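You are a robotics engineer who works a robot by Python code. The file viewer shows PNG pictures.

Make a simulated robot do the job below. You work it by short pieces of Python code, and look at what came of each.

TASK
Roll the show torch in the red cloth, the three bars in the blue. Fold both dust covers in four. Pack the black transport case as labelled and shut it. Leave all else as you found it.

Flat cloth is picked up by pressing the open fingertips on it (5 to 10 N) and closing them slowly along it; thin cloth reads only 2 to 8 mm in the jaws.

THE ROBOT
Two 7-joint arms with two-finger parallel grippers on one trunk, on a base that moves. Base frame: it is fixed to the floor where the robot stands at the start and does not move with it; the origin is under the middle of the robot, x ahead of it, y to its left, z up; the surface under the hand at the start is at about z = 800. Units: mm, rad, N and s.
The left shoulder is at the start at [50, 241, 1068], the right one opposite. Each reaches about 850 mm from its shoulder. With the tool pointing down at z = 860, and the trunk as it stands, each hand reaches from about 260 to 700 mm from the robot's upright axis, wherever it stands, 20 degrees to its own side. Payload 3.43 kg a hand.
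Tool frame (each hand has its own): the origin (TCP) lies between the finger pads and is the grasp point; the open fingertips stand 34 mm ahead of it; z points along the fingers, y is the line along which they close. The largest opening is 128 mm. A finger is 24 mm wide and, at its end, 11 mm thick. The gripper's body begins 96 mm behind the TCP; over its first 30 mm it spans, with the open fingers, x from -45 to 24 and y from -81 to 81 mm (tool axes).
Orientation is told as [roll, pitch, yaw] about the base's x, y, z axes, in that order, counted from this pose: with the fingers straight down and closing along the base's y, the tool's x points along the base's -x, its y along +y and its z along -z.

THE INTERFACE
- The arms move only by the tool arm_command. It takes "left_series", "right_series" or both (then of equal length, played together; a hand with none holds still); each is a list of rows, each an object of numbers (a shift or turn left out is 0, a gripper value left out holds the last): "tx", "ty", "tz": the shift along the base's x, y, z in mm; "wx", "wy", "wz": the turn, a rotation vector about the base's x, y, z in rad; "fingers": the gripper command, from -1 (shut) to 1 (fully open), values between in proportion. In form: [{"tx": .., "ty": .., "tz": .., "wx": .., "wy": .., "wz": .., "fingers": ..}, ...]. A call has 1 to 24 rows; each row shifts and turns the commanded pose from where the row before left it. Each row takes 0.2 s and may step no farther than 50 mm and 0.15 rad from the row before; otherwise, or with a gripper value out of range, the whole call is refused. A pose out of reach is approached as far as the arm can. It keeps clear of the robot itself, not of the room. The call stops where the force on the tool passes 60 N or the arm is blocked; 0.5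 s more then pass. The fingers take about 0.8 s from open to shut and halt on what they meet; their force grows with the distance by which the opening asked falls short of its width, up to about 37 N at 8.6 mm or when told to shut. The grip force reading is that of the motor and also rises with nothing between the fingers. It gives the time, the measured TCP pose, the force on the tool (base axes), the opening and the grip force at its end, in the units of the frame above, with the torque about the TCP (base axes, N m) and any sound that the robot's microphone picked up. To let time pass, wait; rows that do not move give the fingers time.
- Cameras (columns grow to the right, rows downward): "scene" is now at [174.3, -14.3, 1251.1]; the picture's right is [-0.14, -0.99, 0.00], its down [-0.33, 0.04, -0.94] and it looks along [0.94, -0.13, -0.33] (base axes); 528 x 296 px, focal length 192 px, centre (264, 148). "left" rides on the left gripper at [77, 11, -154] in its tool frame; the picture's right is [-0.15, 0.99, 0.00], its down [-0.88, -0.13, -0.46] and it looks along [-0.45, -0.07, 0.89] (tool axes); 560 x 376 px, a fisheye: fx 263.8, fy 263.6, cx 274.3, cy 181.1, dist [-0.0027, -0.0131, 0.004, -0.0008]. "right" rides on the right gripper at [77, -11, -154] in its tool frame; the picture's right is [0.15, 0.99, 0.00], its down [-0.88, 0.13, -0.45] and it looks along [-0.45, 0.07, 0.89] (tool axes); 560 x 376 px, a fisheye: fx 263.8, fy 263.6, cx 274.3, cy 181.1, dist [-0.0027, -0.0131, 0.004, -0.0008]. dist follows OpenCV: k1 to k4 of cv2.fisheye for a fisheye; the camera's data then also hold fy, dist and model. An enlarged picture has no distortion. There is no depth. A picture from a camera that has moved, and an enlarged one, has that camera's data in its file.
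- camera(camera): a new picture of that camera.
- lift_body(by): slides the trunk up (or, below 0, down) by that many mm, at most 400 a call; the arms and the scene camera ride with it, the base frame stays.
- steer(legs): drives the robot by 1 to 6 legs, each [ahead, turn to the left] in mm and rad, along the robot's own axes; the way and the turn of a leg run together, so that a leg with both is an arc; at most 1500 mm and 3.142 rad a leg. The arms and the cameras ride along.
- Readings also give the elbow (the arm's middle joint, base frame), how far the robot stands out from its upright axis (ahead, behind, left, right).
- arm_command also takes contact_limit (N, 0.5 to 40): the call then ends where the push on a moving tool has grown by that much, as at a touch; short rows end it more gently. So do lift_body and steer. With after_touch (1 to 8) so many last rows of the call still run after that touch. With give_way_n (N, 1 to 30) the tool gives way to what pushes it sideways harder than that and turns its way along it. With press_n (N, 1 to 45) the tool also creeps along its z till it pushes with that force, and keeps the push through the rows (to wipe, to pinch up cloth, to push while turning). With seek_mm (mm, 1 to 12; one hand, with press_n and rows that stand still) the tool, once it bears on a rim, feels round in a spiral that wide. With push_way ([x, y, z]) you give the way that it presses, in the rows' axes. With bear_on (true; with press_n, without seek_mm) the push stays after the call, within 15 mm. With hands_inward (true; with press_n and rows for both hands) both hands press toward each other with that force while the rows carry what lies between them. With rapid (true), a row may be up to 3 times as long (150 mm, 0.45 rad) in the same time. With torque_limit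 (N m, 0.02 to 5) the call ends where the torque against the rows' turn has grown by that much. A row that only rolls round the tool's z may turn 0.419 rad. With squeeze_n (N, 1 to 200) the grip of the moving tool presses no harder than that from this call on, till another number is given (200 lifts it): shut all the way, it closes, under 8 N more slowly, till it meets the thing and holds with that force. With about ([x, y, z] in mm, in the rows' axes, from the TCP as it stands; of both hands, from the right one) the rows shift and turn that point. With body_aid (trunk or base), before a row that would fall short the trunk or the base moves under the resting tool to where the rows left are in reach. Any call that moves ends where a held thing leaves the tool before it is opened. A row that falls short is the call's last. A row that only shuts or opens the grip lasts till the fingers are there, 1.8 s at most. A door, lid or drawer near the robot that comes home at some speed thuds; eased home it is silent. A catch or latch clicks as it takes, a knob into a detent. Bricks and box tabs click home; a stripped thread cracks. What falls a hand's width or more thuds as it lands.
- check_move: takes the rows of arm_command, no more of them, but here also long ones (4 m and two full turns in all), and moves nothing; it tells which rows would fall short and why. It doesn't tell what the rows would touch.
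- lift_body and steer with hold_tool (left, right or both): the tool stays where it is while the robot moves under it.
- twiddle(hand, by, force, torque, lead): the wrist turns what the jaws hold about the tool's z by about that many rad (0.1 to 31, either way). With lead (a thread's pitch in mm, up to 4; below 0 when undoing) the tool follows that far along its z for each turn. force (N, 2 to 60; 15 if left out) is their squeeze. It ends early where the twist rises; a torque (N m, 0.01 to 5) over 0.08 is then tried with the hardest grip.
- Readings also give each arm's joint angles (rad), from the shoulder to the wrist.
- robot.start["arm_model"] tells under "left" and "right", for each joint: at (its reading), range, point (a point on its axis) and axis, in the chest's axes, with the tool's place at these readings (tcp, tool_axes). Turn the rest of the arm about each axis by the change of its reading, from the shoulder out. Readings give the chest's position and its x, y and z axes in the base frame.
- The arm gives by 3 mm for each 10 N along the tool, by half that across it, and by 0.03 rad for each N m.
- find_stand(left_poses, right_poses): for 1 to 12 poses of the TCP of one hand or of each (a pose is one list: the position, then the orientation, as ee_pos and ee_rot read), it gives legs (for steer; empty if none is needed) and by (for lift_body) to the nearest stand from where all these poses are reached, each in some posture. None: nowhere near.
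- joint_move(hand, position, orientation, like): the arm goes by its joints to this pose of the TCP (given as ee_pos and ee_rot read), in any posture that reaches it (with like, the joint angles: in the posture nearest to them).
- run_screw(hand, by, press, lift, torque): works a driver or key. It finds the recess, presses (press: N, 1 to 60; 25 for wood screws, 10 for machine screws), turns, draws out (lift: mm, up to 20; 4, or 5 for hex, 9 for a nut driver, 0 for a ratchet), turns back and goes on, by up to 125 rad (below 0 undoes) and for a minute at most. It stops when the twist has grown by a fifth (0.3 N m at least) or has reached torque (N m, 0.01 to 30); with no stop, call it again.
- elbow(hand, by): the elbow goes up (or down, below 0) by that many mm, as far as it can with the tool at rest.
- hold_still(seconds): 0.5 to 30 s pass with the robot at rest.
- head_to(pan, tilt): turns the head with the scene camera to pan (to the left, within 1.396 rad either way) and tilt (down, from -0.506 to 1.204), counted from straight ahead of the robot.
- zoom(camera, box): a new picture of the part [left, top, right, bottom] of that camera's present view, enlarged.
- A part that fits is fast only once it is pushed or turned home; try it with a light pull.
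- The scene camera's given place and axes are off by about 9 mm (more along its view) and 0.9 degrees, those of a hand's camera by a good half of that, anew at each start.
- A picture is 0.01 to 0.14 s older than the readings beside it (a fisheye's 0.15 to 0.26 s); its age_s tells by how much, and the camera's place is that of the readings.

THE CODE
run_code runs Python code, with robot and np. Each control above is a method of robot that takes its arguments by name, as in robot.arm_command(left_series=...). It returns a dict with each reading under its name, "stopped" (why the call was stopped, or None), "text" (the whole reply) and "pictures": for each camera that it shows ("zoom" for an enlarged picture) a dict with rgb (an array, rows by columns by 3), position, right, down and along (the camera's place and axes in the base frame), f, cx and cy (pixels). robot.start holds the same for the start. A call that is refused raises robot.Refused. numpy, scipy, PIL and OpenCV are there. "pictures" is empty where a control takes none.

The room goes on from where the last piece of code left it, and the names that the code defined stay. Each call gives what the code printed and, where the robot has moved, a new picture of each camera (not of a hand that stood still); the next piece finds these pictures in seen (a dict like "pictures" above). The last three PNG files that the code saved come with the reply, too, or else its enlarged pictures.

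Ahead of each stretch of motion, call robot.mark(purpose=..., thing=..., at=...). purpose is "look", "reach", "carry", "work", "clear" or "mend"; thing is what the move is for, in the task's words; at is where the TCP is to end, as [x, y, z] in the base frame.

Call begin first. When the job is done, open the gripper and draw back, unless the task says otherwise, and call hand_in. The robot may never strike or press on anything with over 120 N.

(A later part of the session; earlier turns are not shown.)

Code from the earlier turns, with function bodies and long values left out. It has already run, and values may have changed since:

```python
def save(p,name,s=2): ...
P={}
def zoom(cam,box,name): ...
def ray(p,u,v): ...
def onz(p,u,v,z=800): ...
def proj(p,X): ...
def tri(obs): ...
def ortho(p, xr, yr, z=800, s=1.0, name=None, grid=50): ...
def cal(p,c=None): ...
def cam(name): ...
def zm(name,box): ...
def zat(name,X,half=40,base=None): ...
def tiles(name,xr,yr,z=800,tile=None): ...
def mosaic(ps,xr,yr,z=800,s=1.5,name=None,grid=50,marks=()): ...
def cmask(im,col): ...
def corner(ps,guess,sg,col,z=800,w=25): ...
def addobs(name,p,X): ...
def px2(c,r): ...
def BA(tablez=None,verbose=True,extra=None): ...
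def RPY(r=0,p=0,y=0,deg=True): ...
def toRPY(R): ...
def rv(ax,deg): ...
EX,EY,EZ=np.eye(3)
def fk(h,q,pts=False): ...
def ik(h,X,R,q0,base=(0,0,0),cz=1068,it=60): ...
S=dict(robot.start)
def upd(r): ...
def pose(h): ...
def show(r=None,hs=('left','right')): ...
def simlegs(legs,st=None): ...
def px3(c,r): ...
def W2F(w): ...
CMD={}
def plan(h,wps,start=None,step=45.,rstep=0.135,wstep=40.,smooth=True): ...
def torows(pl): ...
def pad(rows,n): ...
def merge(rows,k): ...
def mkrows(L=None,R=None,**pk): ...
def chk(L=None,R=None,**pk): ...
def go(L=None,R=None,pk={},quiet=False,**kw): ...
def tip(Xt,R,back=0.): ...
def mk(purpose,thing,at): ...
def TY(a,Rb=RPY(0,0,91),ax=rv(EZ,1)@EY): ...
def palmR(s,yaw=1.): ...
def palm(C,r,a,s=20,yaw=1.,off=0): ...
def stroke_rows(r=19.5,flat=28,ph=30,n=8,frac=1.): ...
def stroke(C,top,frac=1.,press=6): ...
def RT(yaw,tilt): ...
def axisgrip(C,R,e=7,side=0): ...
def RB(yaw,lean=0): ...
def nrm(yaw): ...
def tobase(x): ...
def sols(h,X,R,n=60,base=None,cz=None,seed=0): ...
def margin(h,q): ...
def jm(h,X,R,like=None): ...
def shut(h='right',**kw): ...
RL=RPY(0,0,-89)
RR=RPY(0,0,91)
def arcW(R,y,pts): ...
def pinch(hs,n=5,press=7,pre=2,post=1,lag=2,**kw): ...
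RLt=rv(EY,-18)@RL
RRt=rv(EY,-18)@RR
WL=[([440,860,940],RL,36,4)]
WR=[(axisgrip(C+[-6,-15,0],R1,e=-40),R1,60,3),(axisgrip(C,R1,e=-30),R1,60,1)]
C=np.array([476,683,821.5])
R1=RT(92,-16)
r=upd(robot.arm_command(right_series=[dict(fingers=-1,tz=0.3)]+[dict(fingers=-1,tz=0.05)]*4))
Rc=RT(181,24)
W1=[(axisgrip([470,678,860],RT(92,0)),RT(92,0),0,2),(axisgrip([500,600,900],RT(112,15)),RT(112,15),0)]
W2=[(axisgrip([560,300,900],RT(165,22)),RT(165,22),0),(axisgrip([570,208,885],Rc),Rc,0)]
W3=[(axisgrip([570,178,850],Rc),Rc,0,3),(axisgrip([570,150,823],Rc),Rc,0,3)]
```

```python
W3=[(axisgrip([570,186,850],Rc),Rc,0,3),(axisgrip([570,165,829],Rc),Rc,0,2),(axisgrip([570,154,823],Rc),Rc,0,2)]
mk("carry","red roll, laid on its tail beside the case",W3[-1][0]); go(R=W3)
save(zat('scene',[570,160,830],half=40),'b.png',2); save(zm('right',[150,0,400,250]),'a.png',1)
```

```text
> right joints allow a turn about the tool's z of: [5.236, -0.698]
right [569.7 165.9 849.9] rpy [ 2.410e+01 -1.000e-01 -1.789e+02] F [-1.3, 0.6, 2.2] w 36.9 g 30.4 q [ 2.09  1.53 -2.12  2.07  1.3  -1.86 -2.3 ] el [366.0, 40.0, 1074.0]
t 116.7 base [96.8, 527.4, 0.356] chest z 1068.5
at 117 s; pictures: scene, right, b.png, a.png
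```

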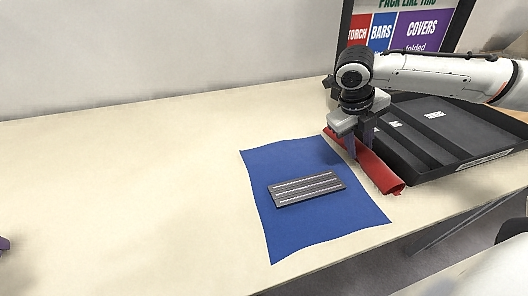

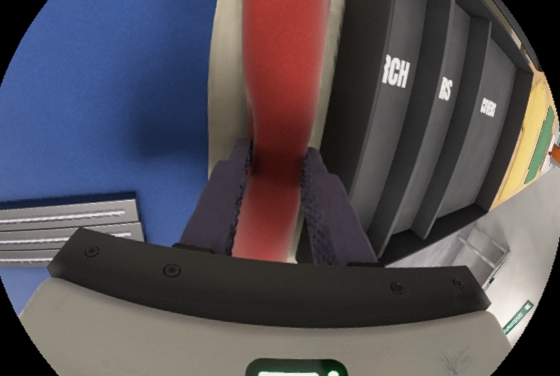

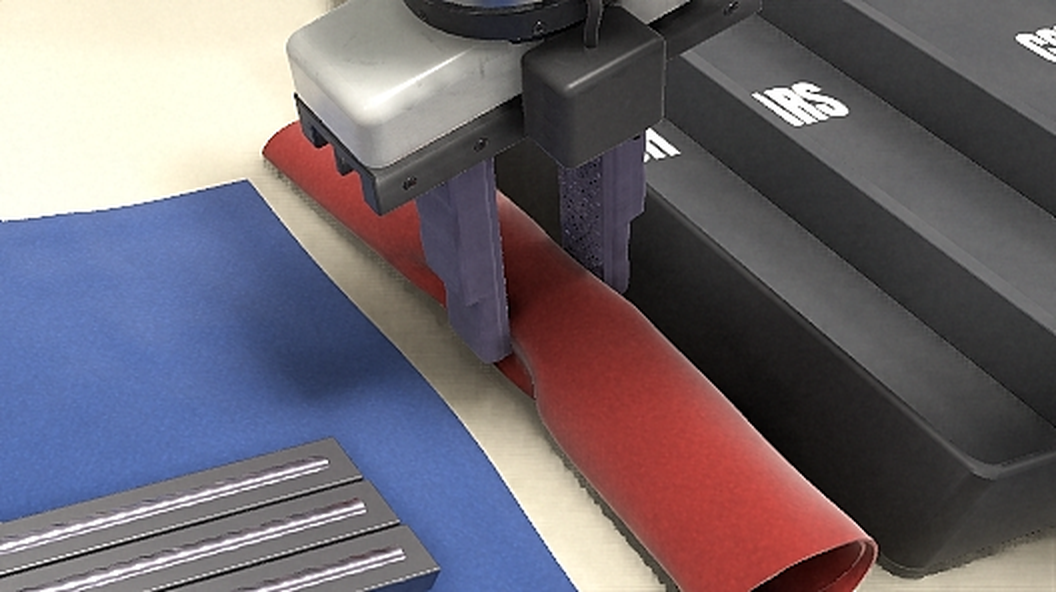

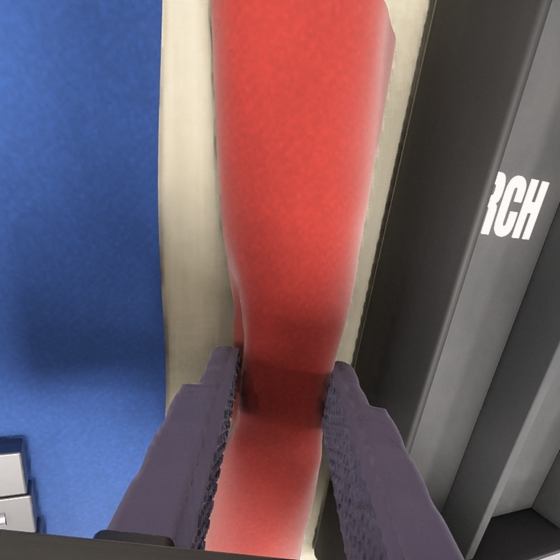

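```python
CMD['right']=37
mk("clear","red roll",axisgrip([570,165,880],Rc))
go(R=[(axisgrip([570,153,826],Rc),Rc,48,2),(axisgrip([570,168,875],RT(181,18)),RT(181,18),48,2)],quiet=True)
dth=-0.14-S['robot x, y, heading'][2]; b=np.array(S['robot x, y, heading'][:2]+[0]); Rt=rv(EZ,-np.degrees(dth))
pre=lambda X:b+Rt@(np.array(X,float)-b)
WL=[(pre([430,460,930]),Rt@RL,30)]; WR=[(pre([430,244,930]),Rt@RR,30)]
print(WL[0][0],WR[0][0])
if chk(L=WL,R=WR):
    mk("reach","near edge of the blue cloth",[408,244,850]); go(L=WL,R=WR)
    r=upd(robot.steer(legs=[[0,float(dth)]])); show(r)
    mosaic(tiles('right',(350,560),(100,480),z=801,tile=(110,110)),(340,580),(100,500),z=801,s=2.5,name='a.png',grid=20)
    mosaic(tiles('left',(350,560),(200,500),z=801,tile=(110,110)),(340,580),(100,500),z=801,s=2.5,name='b.png',grid=20)
```

```text
[421.92357416 626.69582833 930.        ] [524.72043274 436.72528886 930.        ]
9 rows (x1): every row is in reach
  > left joints allow a turn about the tool's z of: [3.142, -3.316]
  > right joints allow a turn about the tool's z of: [3.84, -2.269]
left [421.5 626.5 930.5] rpy [  0.   -0.1 -60.6] F [0.2, 0.8, -1.1] w 31.2 g 0.1 q [ 2.23  0.13 -1.9   1.84  2.18 -1.23  0.06] el [282.0, 879.0, 1255.0]
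right [524.2 436.4 929.4] rpy [ -0.2   0.  118.9] F [0.7, -1.0, -0.2] w 29.6 g 0.1 q [ 2.2   0.98 -1.97  2.12  1.93 -1.52 -0.65] el [461.0, 142.0, 1174.0]
t 120.9 base [96.8, 527.4, 0.356] chest z 1068.9
left [430.4 460.3 929.9] rpy [ -0.1   0.  -89.3] F [-0.6, 0.3, -0.7] w 31.2 g 0.1 q [ 2.23  0.13 -1.9   1.83  2.18 -1.24  0.06] el [428.0, 748.0, 1254.0]
right [429.7 244.2 929.2] rpy [-0.3 -0.2 90.7] F [-0.1, -1.3, 0.0] w 29.6 g 0.1 q [ 2.2   0.99 -1.96  2.13  1.93 -1.52 -0.65] el [234.0, 14.0, 1173.0]
t 122.8 base [97.0, 527.9, -0.141] chest z 1068.9
at 123 s; pictures: scene, right, left, a.png, b.png
```

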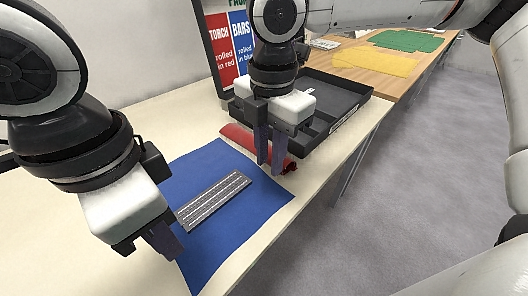

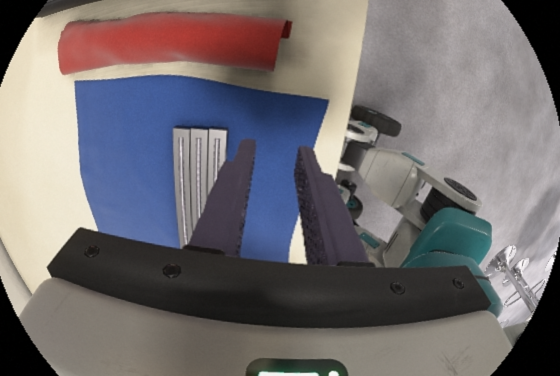

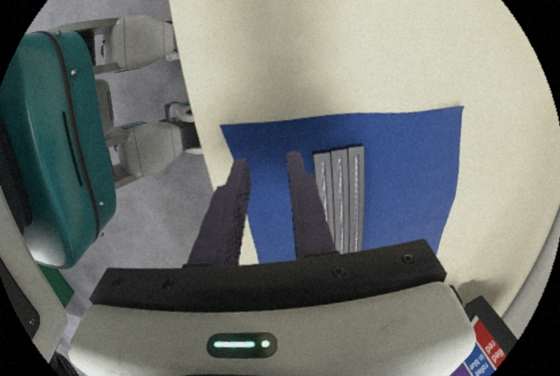

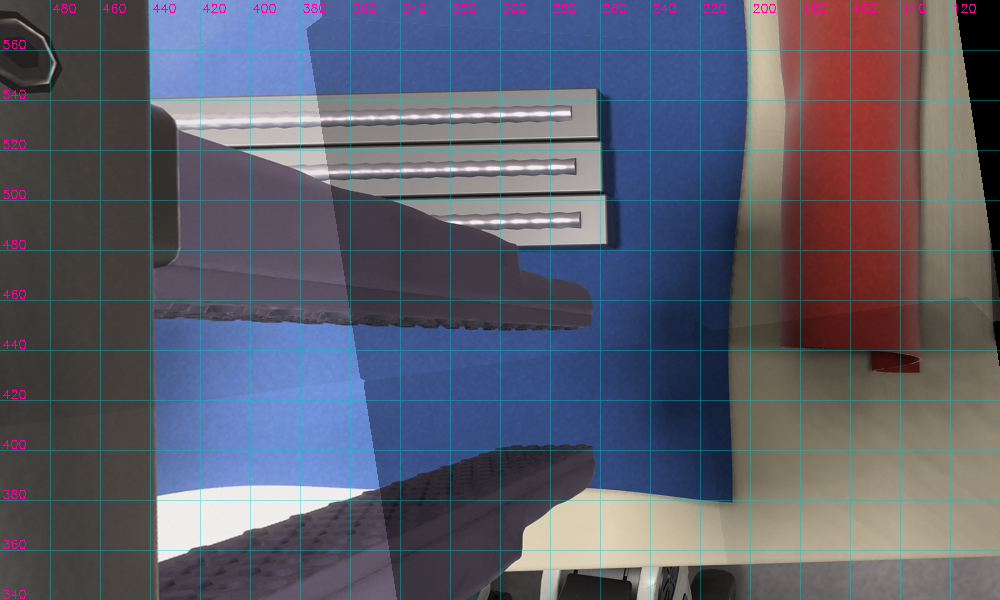

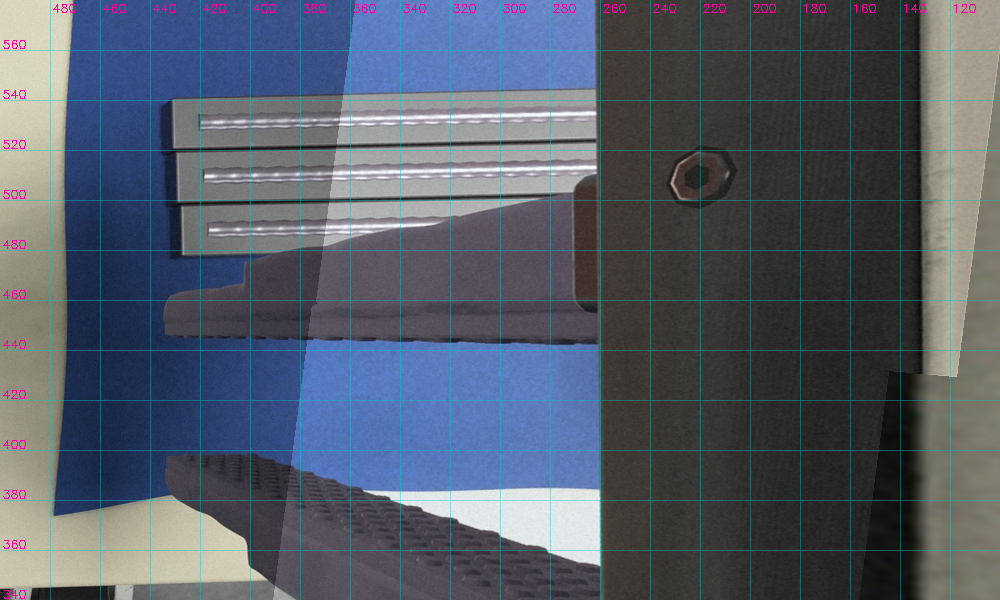

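```python
eL=np.array([402.5,444,0]); eR=np.array([406,244,0])
def arcW(R,y,pts,n=2): return [(tip([x,y,z],rv(EY,a)@R),rv(EY,a)@R,0,n) for x,z,a in pts]
AL=arcW(RL,444,[(420,822,4),(440,850,12),(475,868,21),(510,855,29),(529,833,33),(532,823,33)])
AR=arcW(RR,244,[(423,822,4),(442,849,12),(476,866,21),(510,854,29),(528,833,33),(531,823,33)])
WL=[(tip(eL+[0,0,822],RL),RL,30),(tip(eL+[0,0,803],RL),RL,30,2)]; WR=[(tip(eR+[0,0,822],RR),RR,30),(tip(eR+[0,0,803.5],RR),RR,30,2)]
if chk(L=WL+AL,R=WR+AR):
    mk("reach","near edge of the blue cloth",WR[-1][0]); go(L=WL,R=WR,quiet=True)
    mk("work","pinch the near edge of the blue cloth",WR[-1][0]+[10,0,0])
    pinch({'left':(10,0),'right':(10,0)})
    save(zm('right',[190,70,370,250]),'a.png',1); save(zm('left',[190,70,370,250]),'b.png',1)
```

```text
16 rows (x1): every row is in reach
  > left joints allow a turn about the tool's z of: [3.316, -2.269]
  > right joints allow a turn about the tool's z of: [3.665, -2.443]
left [411.4 442.9 835.6] rpy [  0.2  -0.1 -88.9] F [-1.8, -0.1, 7.0] w 1.9 g 37.5 q [ 2.11 -0.   -2.03  1.88  2.02 -1.02  0.22] el [444.0, 703.0, 1219.0]
right [415.3 244.1 836.1] rpy [ 0.  -0.1 91.2] F [-1.8, 1.5, 5.6] w 1.9 g 37.0 q [ 2.04  1.01 -2.09  2.23  1.7  -1.33 -0.59] el [242.0, 8.0, 1140.0]
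t 126.7 base [96.9, 527.9, -0.141] chest z 1068.0
at 127 s; pictures: scene, right, left, a.png, b.png
```

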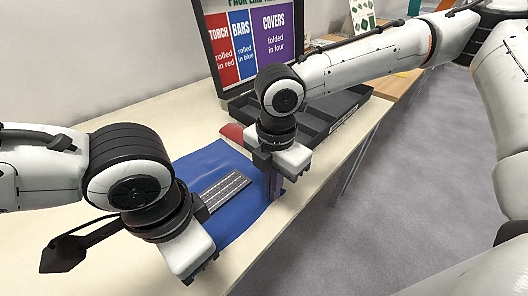

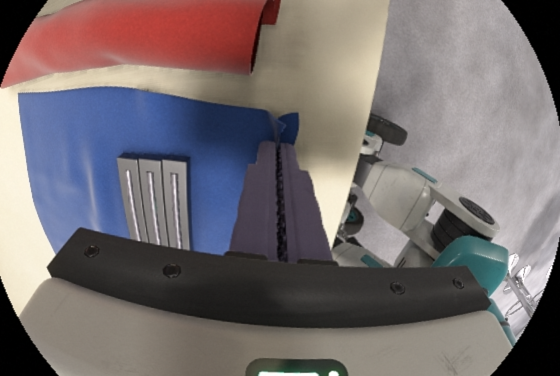

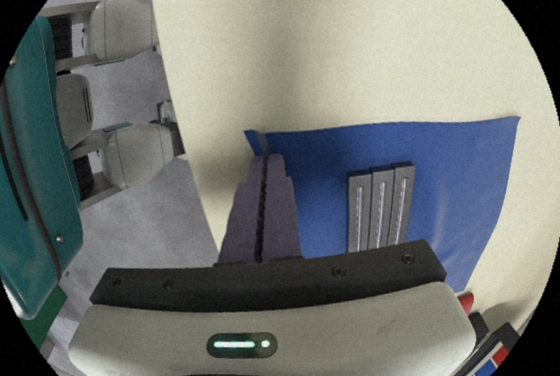

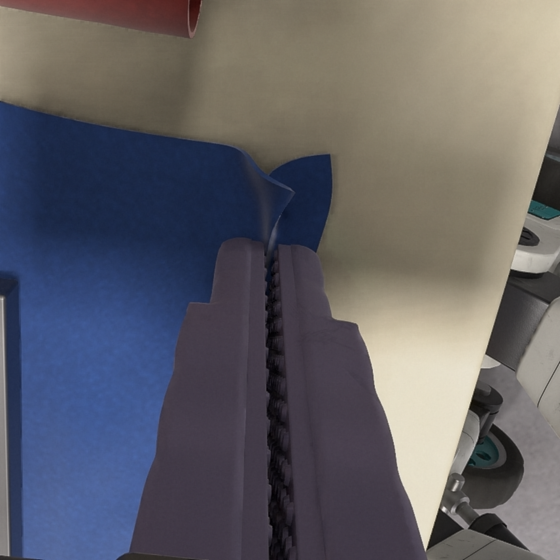

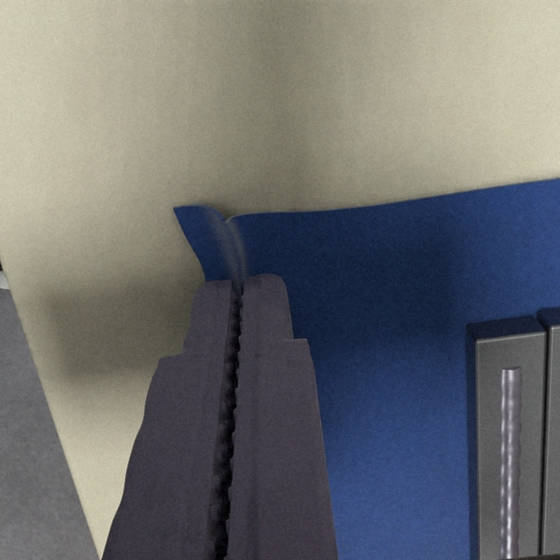

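```python
AL=arcW(RL,444,[(417,820,4),(440,848,12),(475,863,21),(508,851,29),(525,833,33),(528,824,33)])
AR=arcW(RR,244,[(421,820,4),(443,847,12),(477,862,21),(509,850,29),(526,833,33),(528,824,33)])
mk("work","fold the blue cloth's edge over the bars",AR[-1][0]); go(L=AL,R=AR)
RLt=rv(EY,33)@RL; RRt=rv(EY,33)@RR
def relW(R,y): return [(tip([531,y,826],R),R,18,2),(tip([548,y,823],R),R,18,2),(tip([566,y,824],R),R,20,2),(tip([590,y,850],rv(EY,-12)@R),rv(EY,-12)@R,26,2)]
mk("clear","blue cloth's edge",relW(RRt,244)[-1][0])
if chk(L=relW(RLt,444),R=relW(RRt,244)): go(L=relW(RLt,444),R=relW(RRt,244))
mosaic(tiles('scene',(440,720),(180,500),z=801),(440,720),(170,510),z=801,s=3,name='a.png',grid=20)
```

```text
> left joints allow a turn about the tool's z of: [2.443, -3.84]
  > right joints allow a turn about the tool's z of: [4.363, -1.745]
left [546.9 444.5 850.3] rpy [-32.9   0.3 -89.3] F [-1.3, -1.2, 4.0] w 1.9 g 36.8 q [ 1.66 -0.11 -1.92  0.68  2.35 -1.78 -0.65] el [474.0, 664.0, 1088.0]
right [546.6 243.9 850.2] rpy [33.2 -0.5 90.6] F [-3.8, 3.4, 1.7] w 1.9 g 37.4 q [ 1.73  0.34 -2.03  0.92  2.15 -1.89 -1.21] el [395.0, 155.0, 1106.0]
t 129.5 base [96.9, 527.9, -0.141] chest z 1068.6
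8 rows (x1): left hand would fall short: row 5, 6 (row 5: the arm is stretched; short by 5.0 mm and 0.0 rad; another posture of the arm reaches the last pose; with body_aid the robot looks for a place from which the rows are in reach)
at 130 s; pictures: scene, right, left, a.png
```

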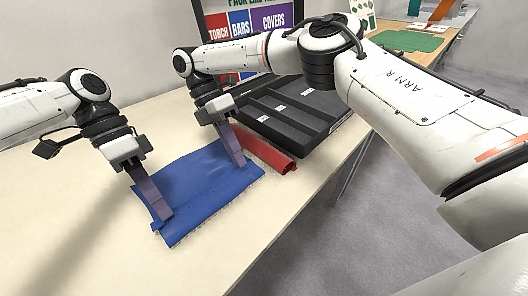

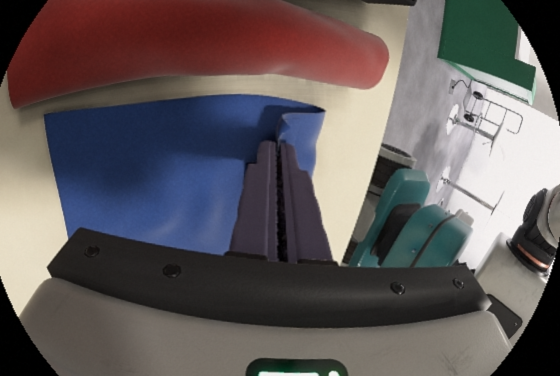

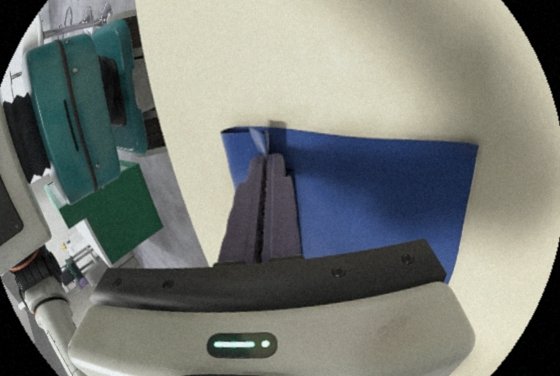

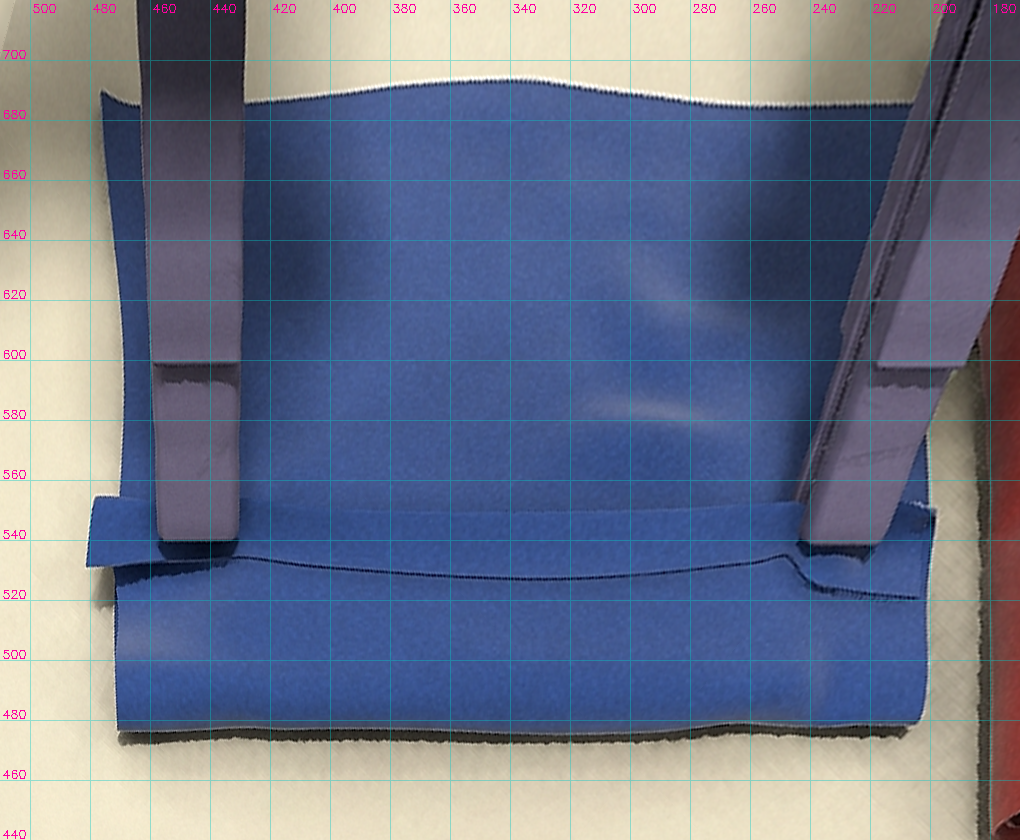

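```python
def T_(R,a): return rv(EY,a)@R
eL=np.array([685.5-23,444,0]); eR=np.array([685.5-23,244,0])
def relW(R,y,e): return [(tip([532,y,822],T_(R,28)),T_(R,28),16,2),(tip([548,y,817.5],T_(R,20)),T_(R,20),16,2),(tip([572,y,815],T_(R,14)),T_(R,14),16,2),(tip([610,y,835],T_(R,5)),T_(R,5),28,2),(tip(e+[0,0,820],R),R,30,2)]
WL=relW(RL,444,eL); WR=relW(RR,244,eR)
if chk(L=WL,R=WR):
    mk("reach","far edge of the blue cloth",WR[-1][0]); go(L=WL,R=WR)
mosaic(tiles('scene',(440,720),(180,500),z=801),(440,720),(170,510),z=801,s=3,name='a.png',grid=20)
for h,e in (('left',eL),('right',eR)):
    mosaic(tiles(h,(e[0]-60,e[0]+60),(e[1]-70,e[1]+70),z=801,tile=(110,110)),(e[0]-60,e[0]+60),(e[1]-70,e[1]+70),z=801,s=4,name=h+'.png',grid=10)
```

```text
10 rows (x1): every row is in reach
  > left joints allow a turn about the tool's z of: [2.269, -3.665]
  > right joints allow a turn about the tool's z of: [4.363, -1.745]
left [663.3 444.  853.4] rpy [ -0.4   0.3 -89.1] F [-1.4, 1.4, 0.4] w 28.9 g 0.1 q [ 1.79 -0.1  -2.03  0.76  2.08 -1.42 -0.64] el [470.0, 668.0, 1127.0]
right [663.  243.9 854.4] rpy [-0.3  0.2 91.1] F [-0.2, -0.8, 1.5] w 28.9 g 0.0 q [ 1.8   0.4  -1.98  1.03  1.91 -1.42 -1.16] el [383.0, 139.0, 1129.0]
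t 132.0 base [96.9, 527.9, -0.141] chest z 1069.2
at 132 s; pictures: scene, right, left, a.png, left.png, right.png
```

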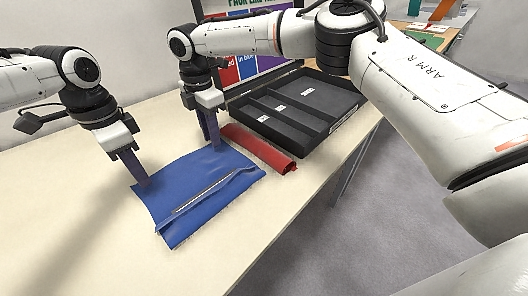

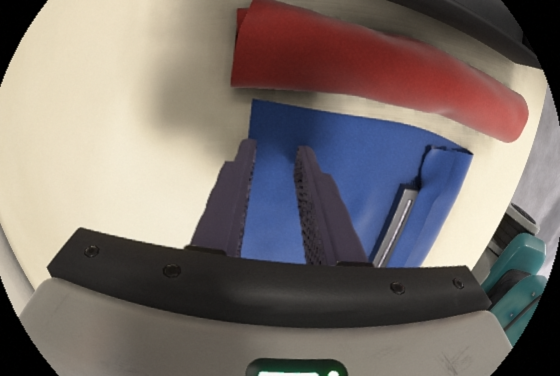

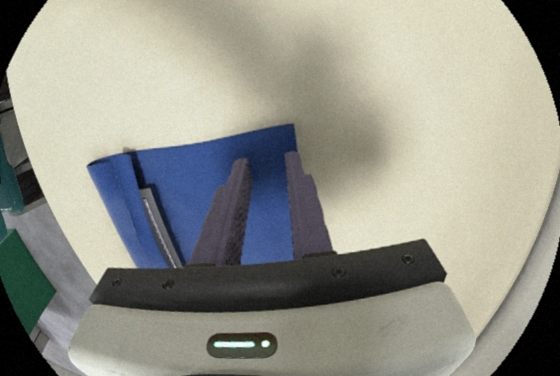

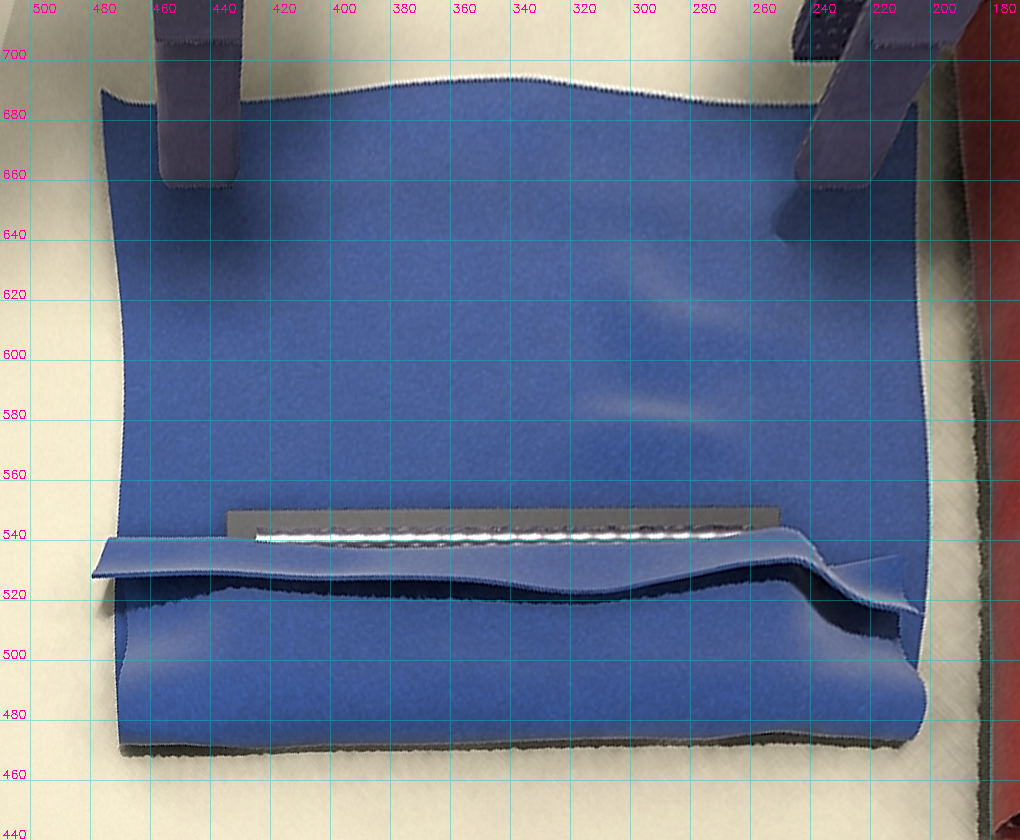

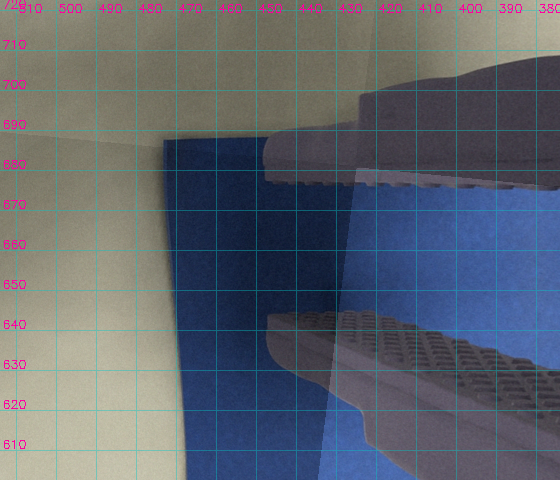

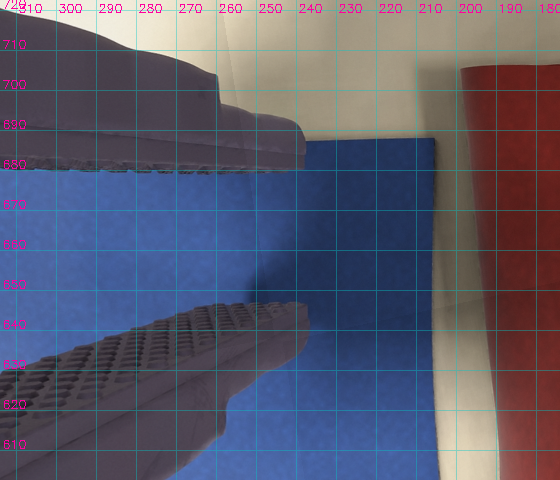

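```python
eL=np.array([665,444,0]); eR=np.array([664.5,244,0])
WL=[(tip(eL+[0,0,803],RL),RL,30,2)]; WR=[(tip(eR+[0,0,803.5],RR),RR,30,2)]
pts=[(648,825,-3),(615,870,-8),(550,900,-13),(485,885,-17),(450,852,-20),(438,826,-20),(436,812,-20)]
AL=arcW(RL,444,pts); AR=arcW(RR,244,pts)
if chk(L=WL+AL,R=WR+AR):
    mk("work","pinch the far edge of the blue cloth",WR[-1][0]+[-10,0,0]); go(L=WL,R=WR,quiet=True)
    pinch({'left':(-10,0),'right':(-10,0)})
    if min(S['left_width'],S['right_width'])>1.2:
        mk("work","wind the blue cloth's tail over the bars",AR[-1][0]); go(L=AL,R=AR)
for h,yr in (('left',(330,510)),('right',(180,360))):
    mosaic(tiles(h,(390,570),yr,z=814,tile=(110,110)),(390,570),yr,z=814,s=3.5,name=h+'.png',grid=10)
```

```text
16 rows (x1): every row is in reach
  > left joints allow a turn about the tool's z of: [2.443, -3.665]
  > right joints allow a turn about the tool's z of: [4.189, -1.745]
left [656.1 444.1 835.2] rpy [  0.4  -0.1 -88.5] F [3.1, 0.9, 6.1] w 2.3 g 19.7 q [ 1.79 -0.08 -2.07  0.86  2.08 -1.34 -0.58] el [472.0, 675.0, 1127.0]
right [655.1 244.2 836.4] rpy [-0.3  0.  91. ] F [0.8, 1.1, 6.9] w 2.3 g 33.9 q [ 1.8   0.42 -2.01  1.09  1.92 -1.36 -1.14] el [380.0, 133.0, 1125.0]
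t 136.0 base [97.0, 527.9, -0.141] chest z 1068.2
  > left joints allow a turn about the tool's z of: [3.491, -1.222]
  > right joints allow a turn about the tool's z of: [3.316, -2.618]
left [423.2 444.2 840. ] rpy [ 19.8  -0.2 -89.2] F [2.3, -1.9, 2.0] w 2.3 g 20.1 q [ 2.33 -0.18 -2.08  2.03  1.76 -0.93  0.6 ] el [393.0, 657.0, 1268.0]
right [423.6 243.5 840.4] rpy [-19.7   0.3  90.8] F [2.5, 1.7, 3.2] w 2.3 g 33.7 q [ 2.12  1.16 -2.19  2.49  1.28 -1.2  -0.36] el [199.0, -11.0, 1131.0]
t 139.3 base [97.0, 527.9, -0.141] chest z 1068.3
at 139 s; pictures: scene, right, left, left.png, right.png
```

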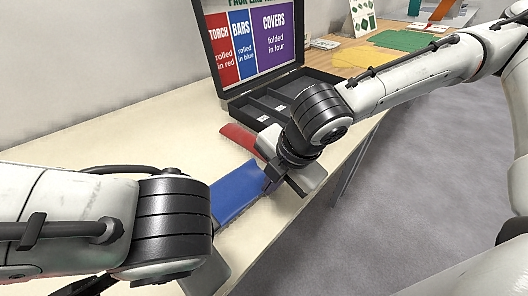

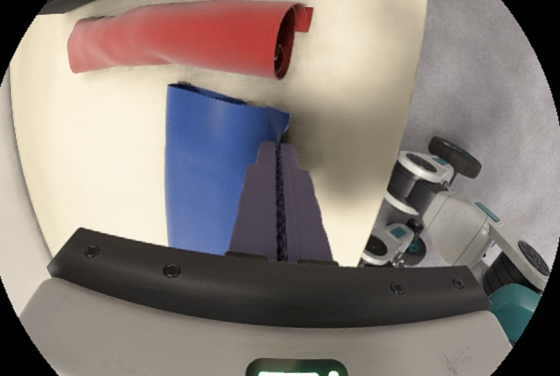

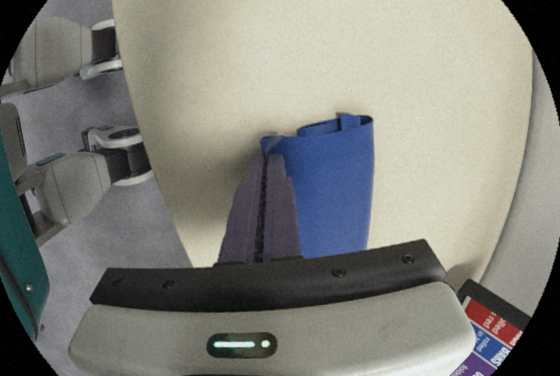

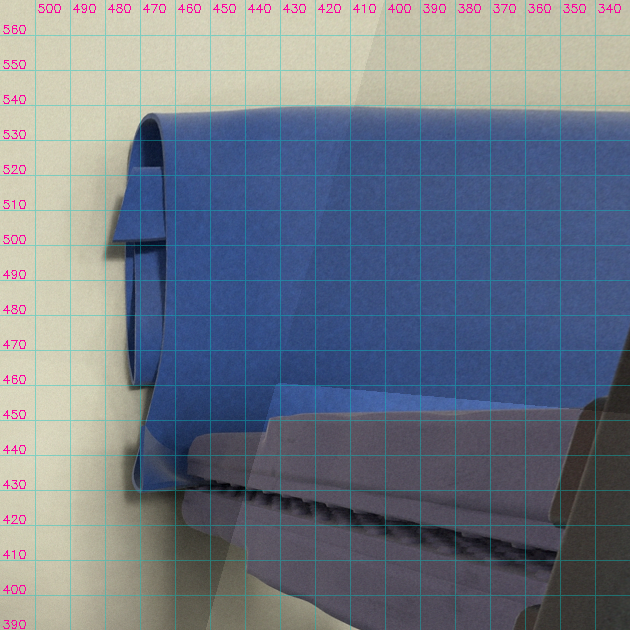

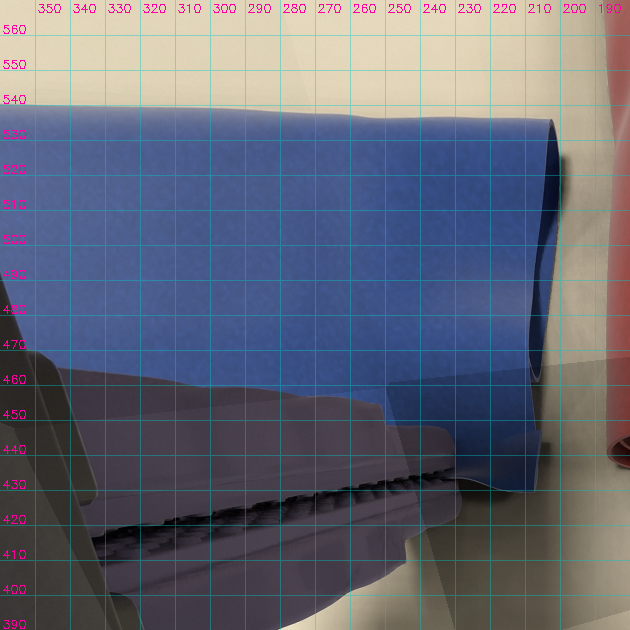

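```python
RLt=T_(RL,-20); RRt=T_(RR,-20)
mk("clear","blue cloth's tail",tip([424,244,845],RRt))
go(L=[(tip([432,444,811],RLt),RLt,24,2),(tip([426,450,848],T_(RL,-14)),T_(RL,-14),28,2)],R=[(tip([432,244,811],RRt),RRt,24,2),(tip([426,244,848],T_(RR,-14)),T_(RR,-14),28,2)],quiet=True)
WL=[([460,620,950],RPY(0,0,-70),40,5)]; WR=[(tip([485,325,852],RR),RR,90,3),(tip([497,344,842],RR),RR,96,2)]
mk("reach","blue roll",tip([497,344,805],RR))
if chk(L=WL,R=WR): go(L=WL,R=WR)
mosaic(tiles('right',(390,570),(200,480),z=808,tile=(110,110)),(390,570),(190,490),z=808,s=3.5,name='a.png',grid=10)
```

```text
5 rows (x1): every row is in reach
  > left joints allow a turn about the tool's z of: [3.316, -3.142]
  > right joints allow a turn about the tool's z of: [3.84, -2.443]
left [459.8 619.7 950.5] rpy [ -0.1   0.2 -69.9] F [0.1, -0.1, -0.6] w 40.3 g 0.1 q [ 2.43  0.62 -2.11  2.11  2.18 -1.29  0.12] el [379.0, 899.0, 1260.0]
right [497.1 343.3 875.1] rpy [ 0.2  0.1 91.3] F [-1.4, -0.7, 3.0] w 95.8 g 0.0 q [ 2.02  0.57 -1.98  1.88  1.89 -1.32 -0.53] el [339.0, 98.0, 1179.0]
t 142.4 base [96.9, 527.9, -0.141] chest z 1068.3
at 142 s; pictures: scene, right, left, a.png
```

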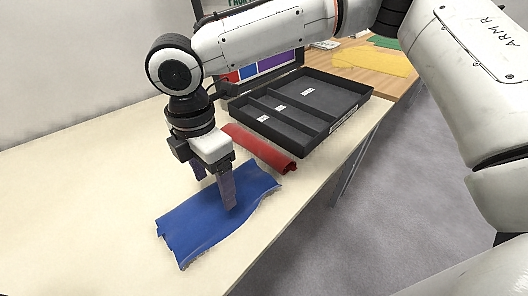

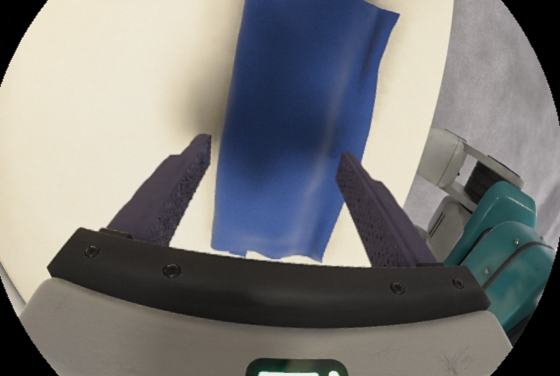

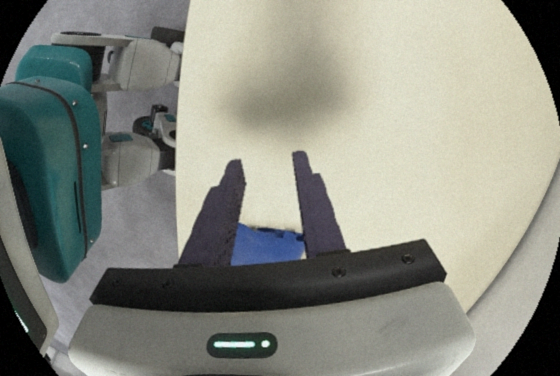

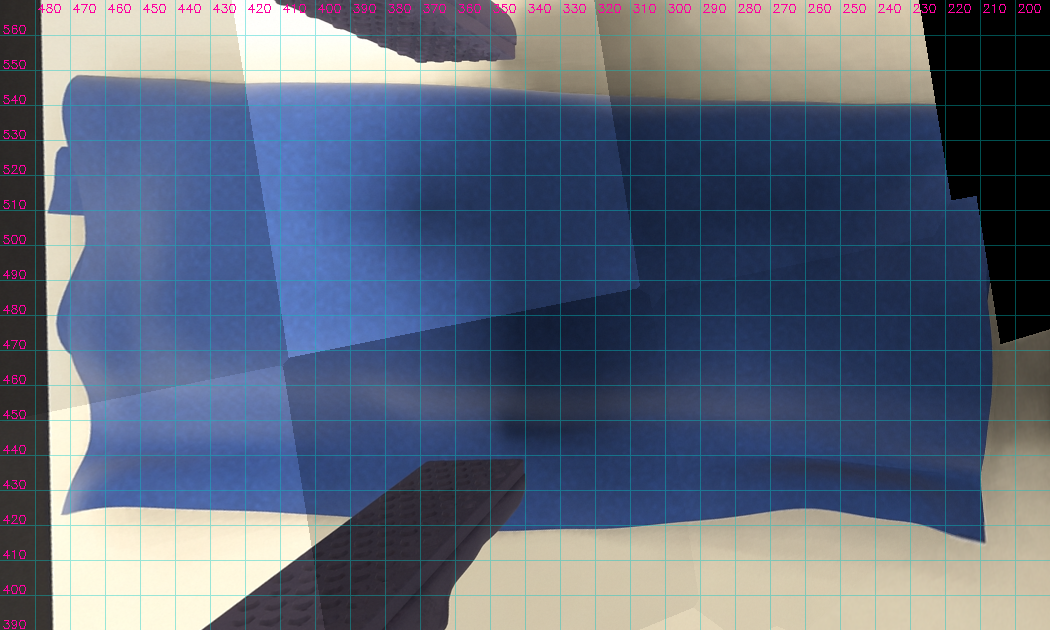

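```python
mk("reach","blue roll",tip([503,344,805],RR))
go(R=[(tip([503,344,822],RR),RR,108,1),(tip([503,344,804.8],RR),RR,108,2)])
r=upd(robot.arm_command(right_series=[dict(fingers=W2F(w),tx=0.8) for w in (95,82,70,58,40)]+[dict(fingers=-1,tx=0.05)]*3)); CMD['right']=0; show(r,['right'])
Rq=RPY(0,0,181)
W1=[(tip([507,344,835],RR),RR,0,3),(tip([515,342,880],RPY(0,0,100)),RPY(0,0,100),0,3),(tip([570,315,880],Rq),Rq,0,12)]
W3=[(tip([570,306,858],Rq),Rq,0,2),(tip([570,278,830],Rq),Rq,0,3),(tip([570,256,813],Rq),Rq,0,2),(tip([570,251,806],Rq),Rq,0,2)]
if S['right_width']>58 and chk(R=W1+W3):
    mk("carry","blue roll, to be laid on its tail beside the red one",W3[-1][0]); go(R=W1)
save(zat('scene',[570,315,870],half=45),'b.png',2); save(zm('right',[150,0,400,250]),'a.png',1)
```

```text
> right joints allow a turn about the tool's z of: [3.665, -2.443]
right [503.2 344.1 839.9] rpy [-0.2 -0.3 90.8] F [0.2, 1.7, 1.5] w 107.5 g 0.0 q [ 1.95  0.56 -2.    1.87  1.82 -1.26 -0.51] el [348.0, 99.0, 1161.0]
t 143.9 base [97.0, 527.9, -0.141] chest z 1068.4
  > right joints allow a turn about the tool's z of: [3.84, -2.443]
right [506.  344.8 840.5] rpy [ 0.3 -0.2 90.7] F [-2.4, 0.3, 3.1] w 64.2 g 37.0 q [ 1.96  0.54 -2.02  1.85  1.84 -1.26 -0.53] el [350.0, 103.0, 1164.0]
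t 146.4 base [96.9, 527.9, -0.141] chest z 1068.9
27 rows (x2): every row is in reach
  > right joints allow a turn about the tool's z of: [5.585, -0.698]
right [571.8 314.4 912.2] rpy [  -0.2    0.  -178.8] F [-1.6, 0.1, -9.5] w 64.2 g 36.4 q [ 1.9   0.54 -1.79  1.54  1.86 -1.53 -2.33] el [355.0, 105.0, 1154.0]
t 150.5 base [96.9, 527.9, -0.141] chest z 1068.1
at 151 s; pictures: scene, right, b.png, a.png
```

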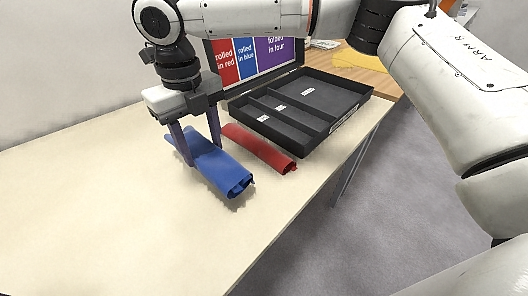

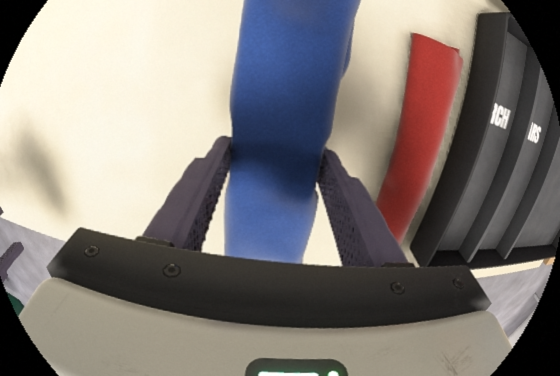

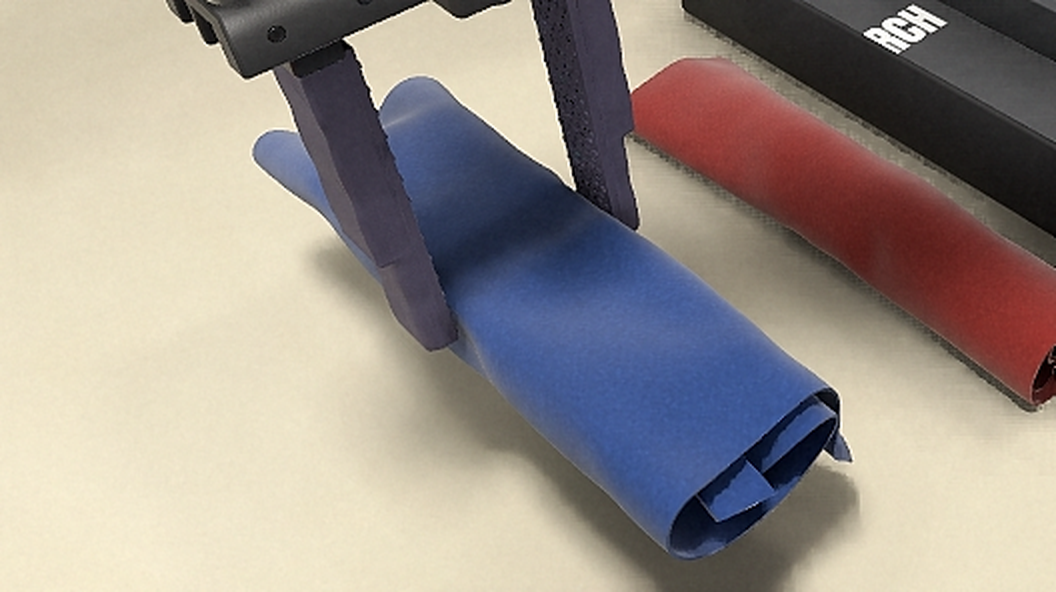

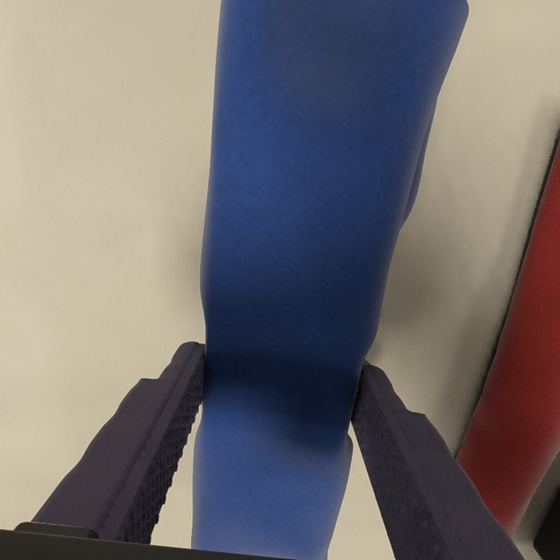

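```python
W3=[(tip([570,304,848],Rq),Rq,0,2),(tip([570,284,828],Rq),Rq,0,3),(tip([570,260,814],Rq),Rq,0,3),(tip([570,251,807],Rq),Rq,0,2)]
mk("carry","blue roll, laid on its tail beside the red one",W3[-1][0]); go(R=W3)
save(zat('scene',[570,250,820],half=40),'b.png',2); save(zm('right',[150,0,400,250]),'a.png',1)
```

```text
> right joints allow a turn about the tool's z of: [5.585, -0.524]
right [569.7 251.8 844. ] rpy [-1.000e-01  0.000e+00 -1.789e+02] F [-1.6, 2.2, -3.0] w 64.2 g 36.6 q [ 1.8   0.68 -1.87  1.58  1.75 -1.42 -2.44] el [334.0, 68.0, 1121.0]
t 153.8 base [97.0, 527.9, -0.141] chest z 1069.2
at 154 s; pictures: scene, right, b.png, a.png
```

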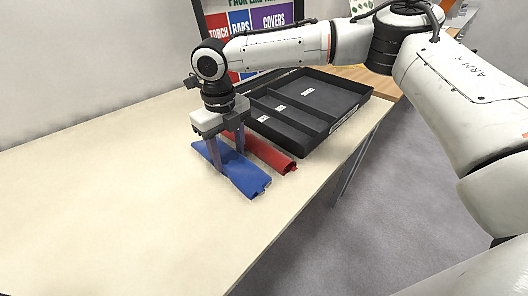

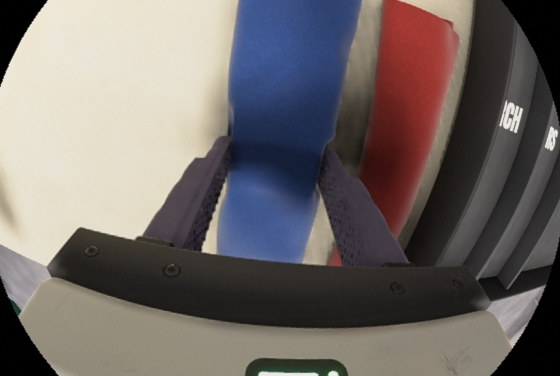

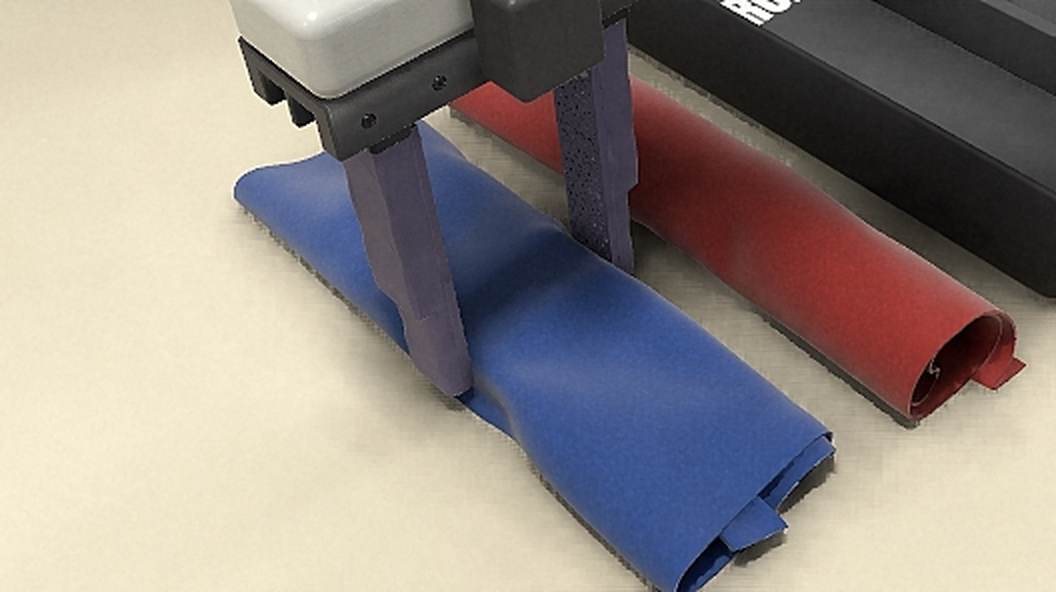

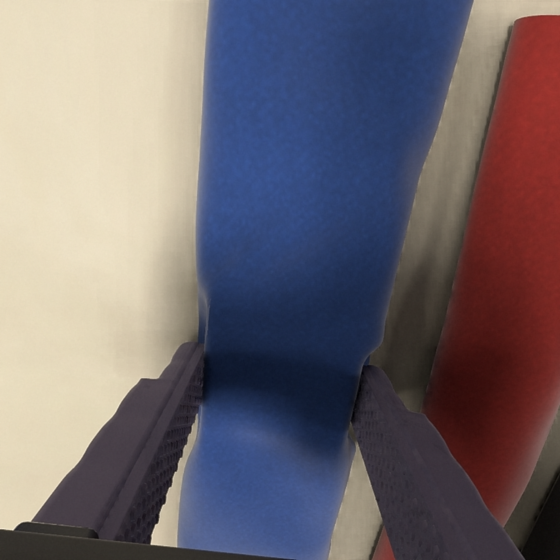

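```python
CMD['right']=64
mk("clear","blue roll",tip([570,252,860],Rq))
go(R=[(np.array(S['right_ee_pos'])+[0,0,-1.5],Rq,78,2),(tip([570,252,845],Rq),Rq,78,2)],quiet=True)
WL=[([470,800,1010],RPY(0,0,-30),50),([470,1000,1020],RPY(0,0,20),50)]
WR=[([520,300,960],RPY(0,0,120),50),([470,330,1000],RPY(0,0,70),50)]
if chk(L=WL,R=WR):
    mk("reach","top dust cover",WL[-1][0]); go(L=WL,R=WR)
    r=upd(robot.head_to(pan=0.95,tilt=0.62))
P['h2']=zat('scene',[530,1090,840],half=34); save(P['h2'],'a.png',2)
P['h3']=zat('left',[530,1090,840],half=85); save(P['h3'],'b.png',2)
```

```text
15 rows (x1): left hand would fall short: row 11, 12, 13 (row 11: joint 1, 6 at its end (1 is at the shoulder); short by 30.0 mm and 0.122 rad; another posture of the arm reaches the last pose; with body_aid the robot looks for a place from which the rows are in reach)
at 155 s; pictures: scene, right, a.png, b.png
```

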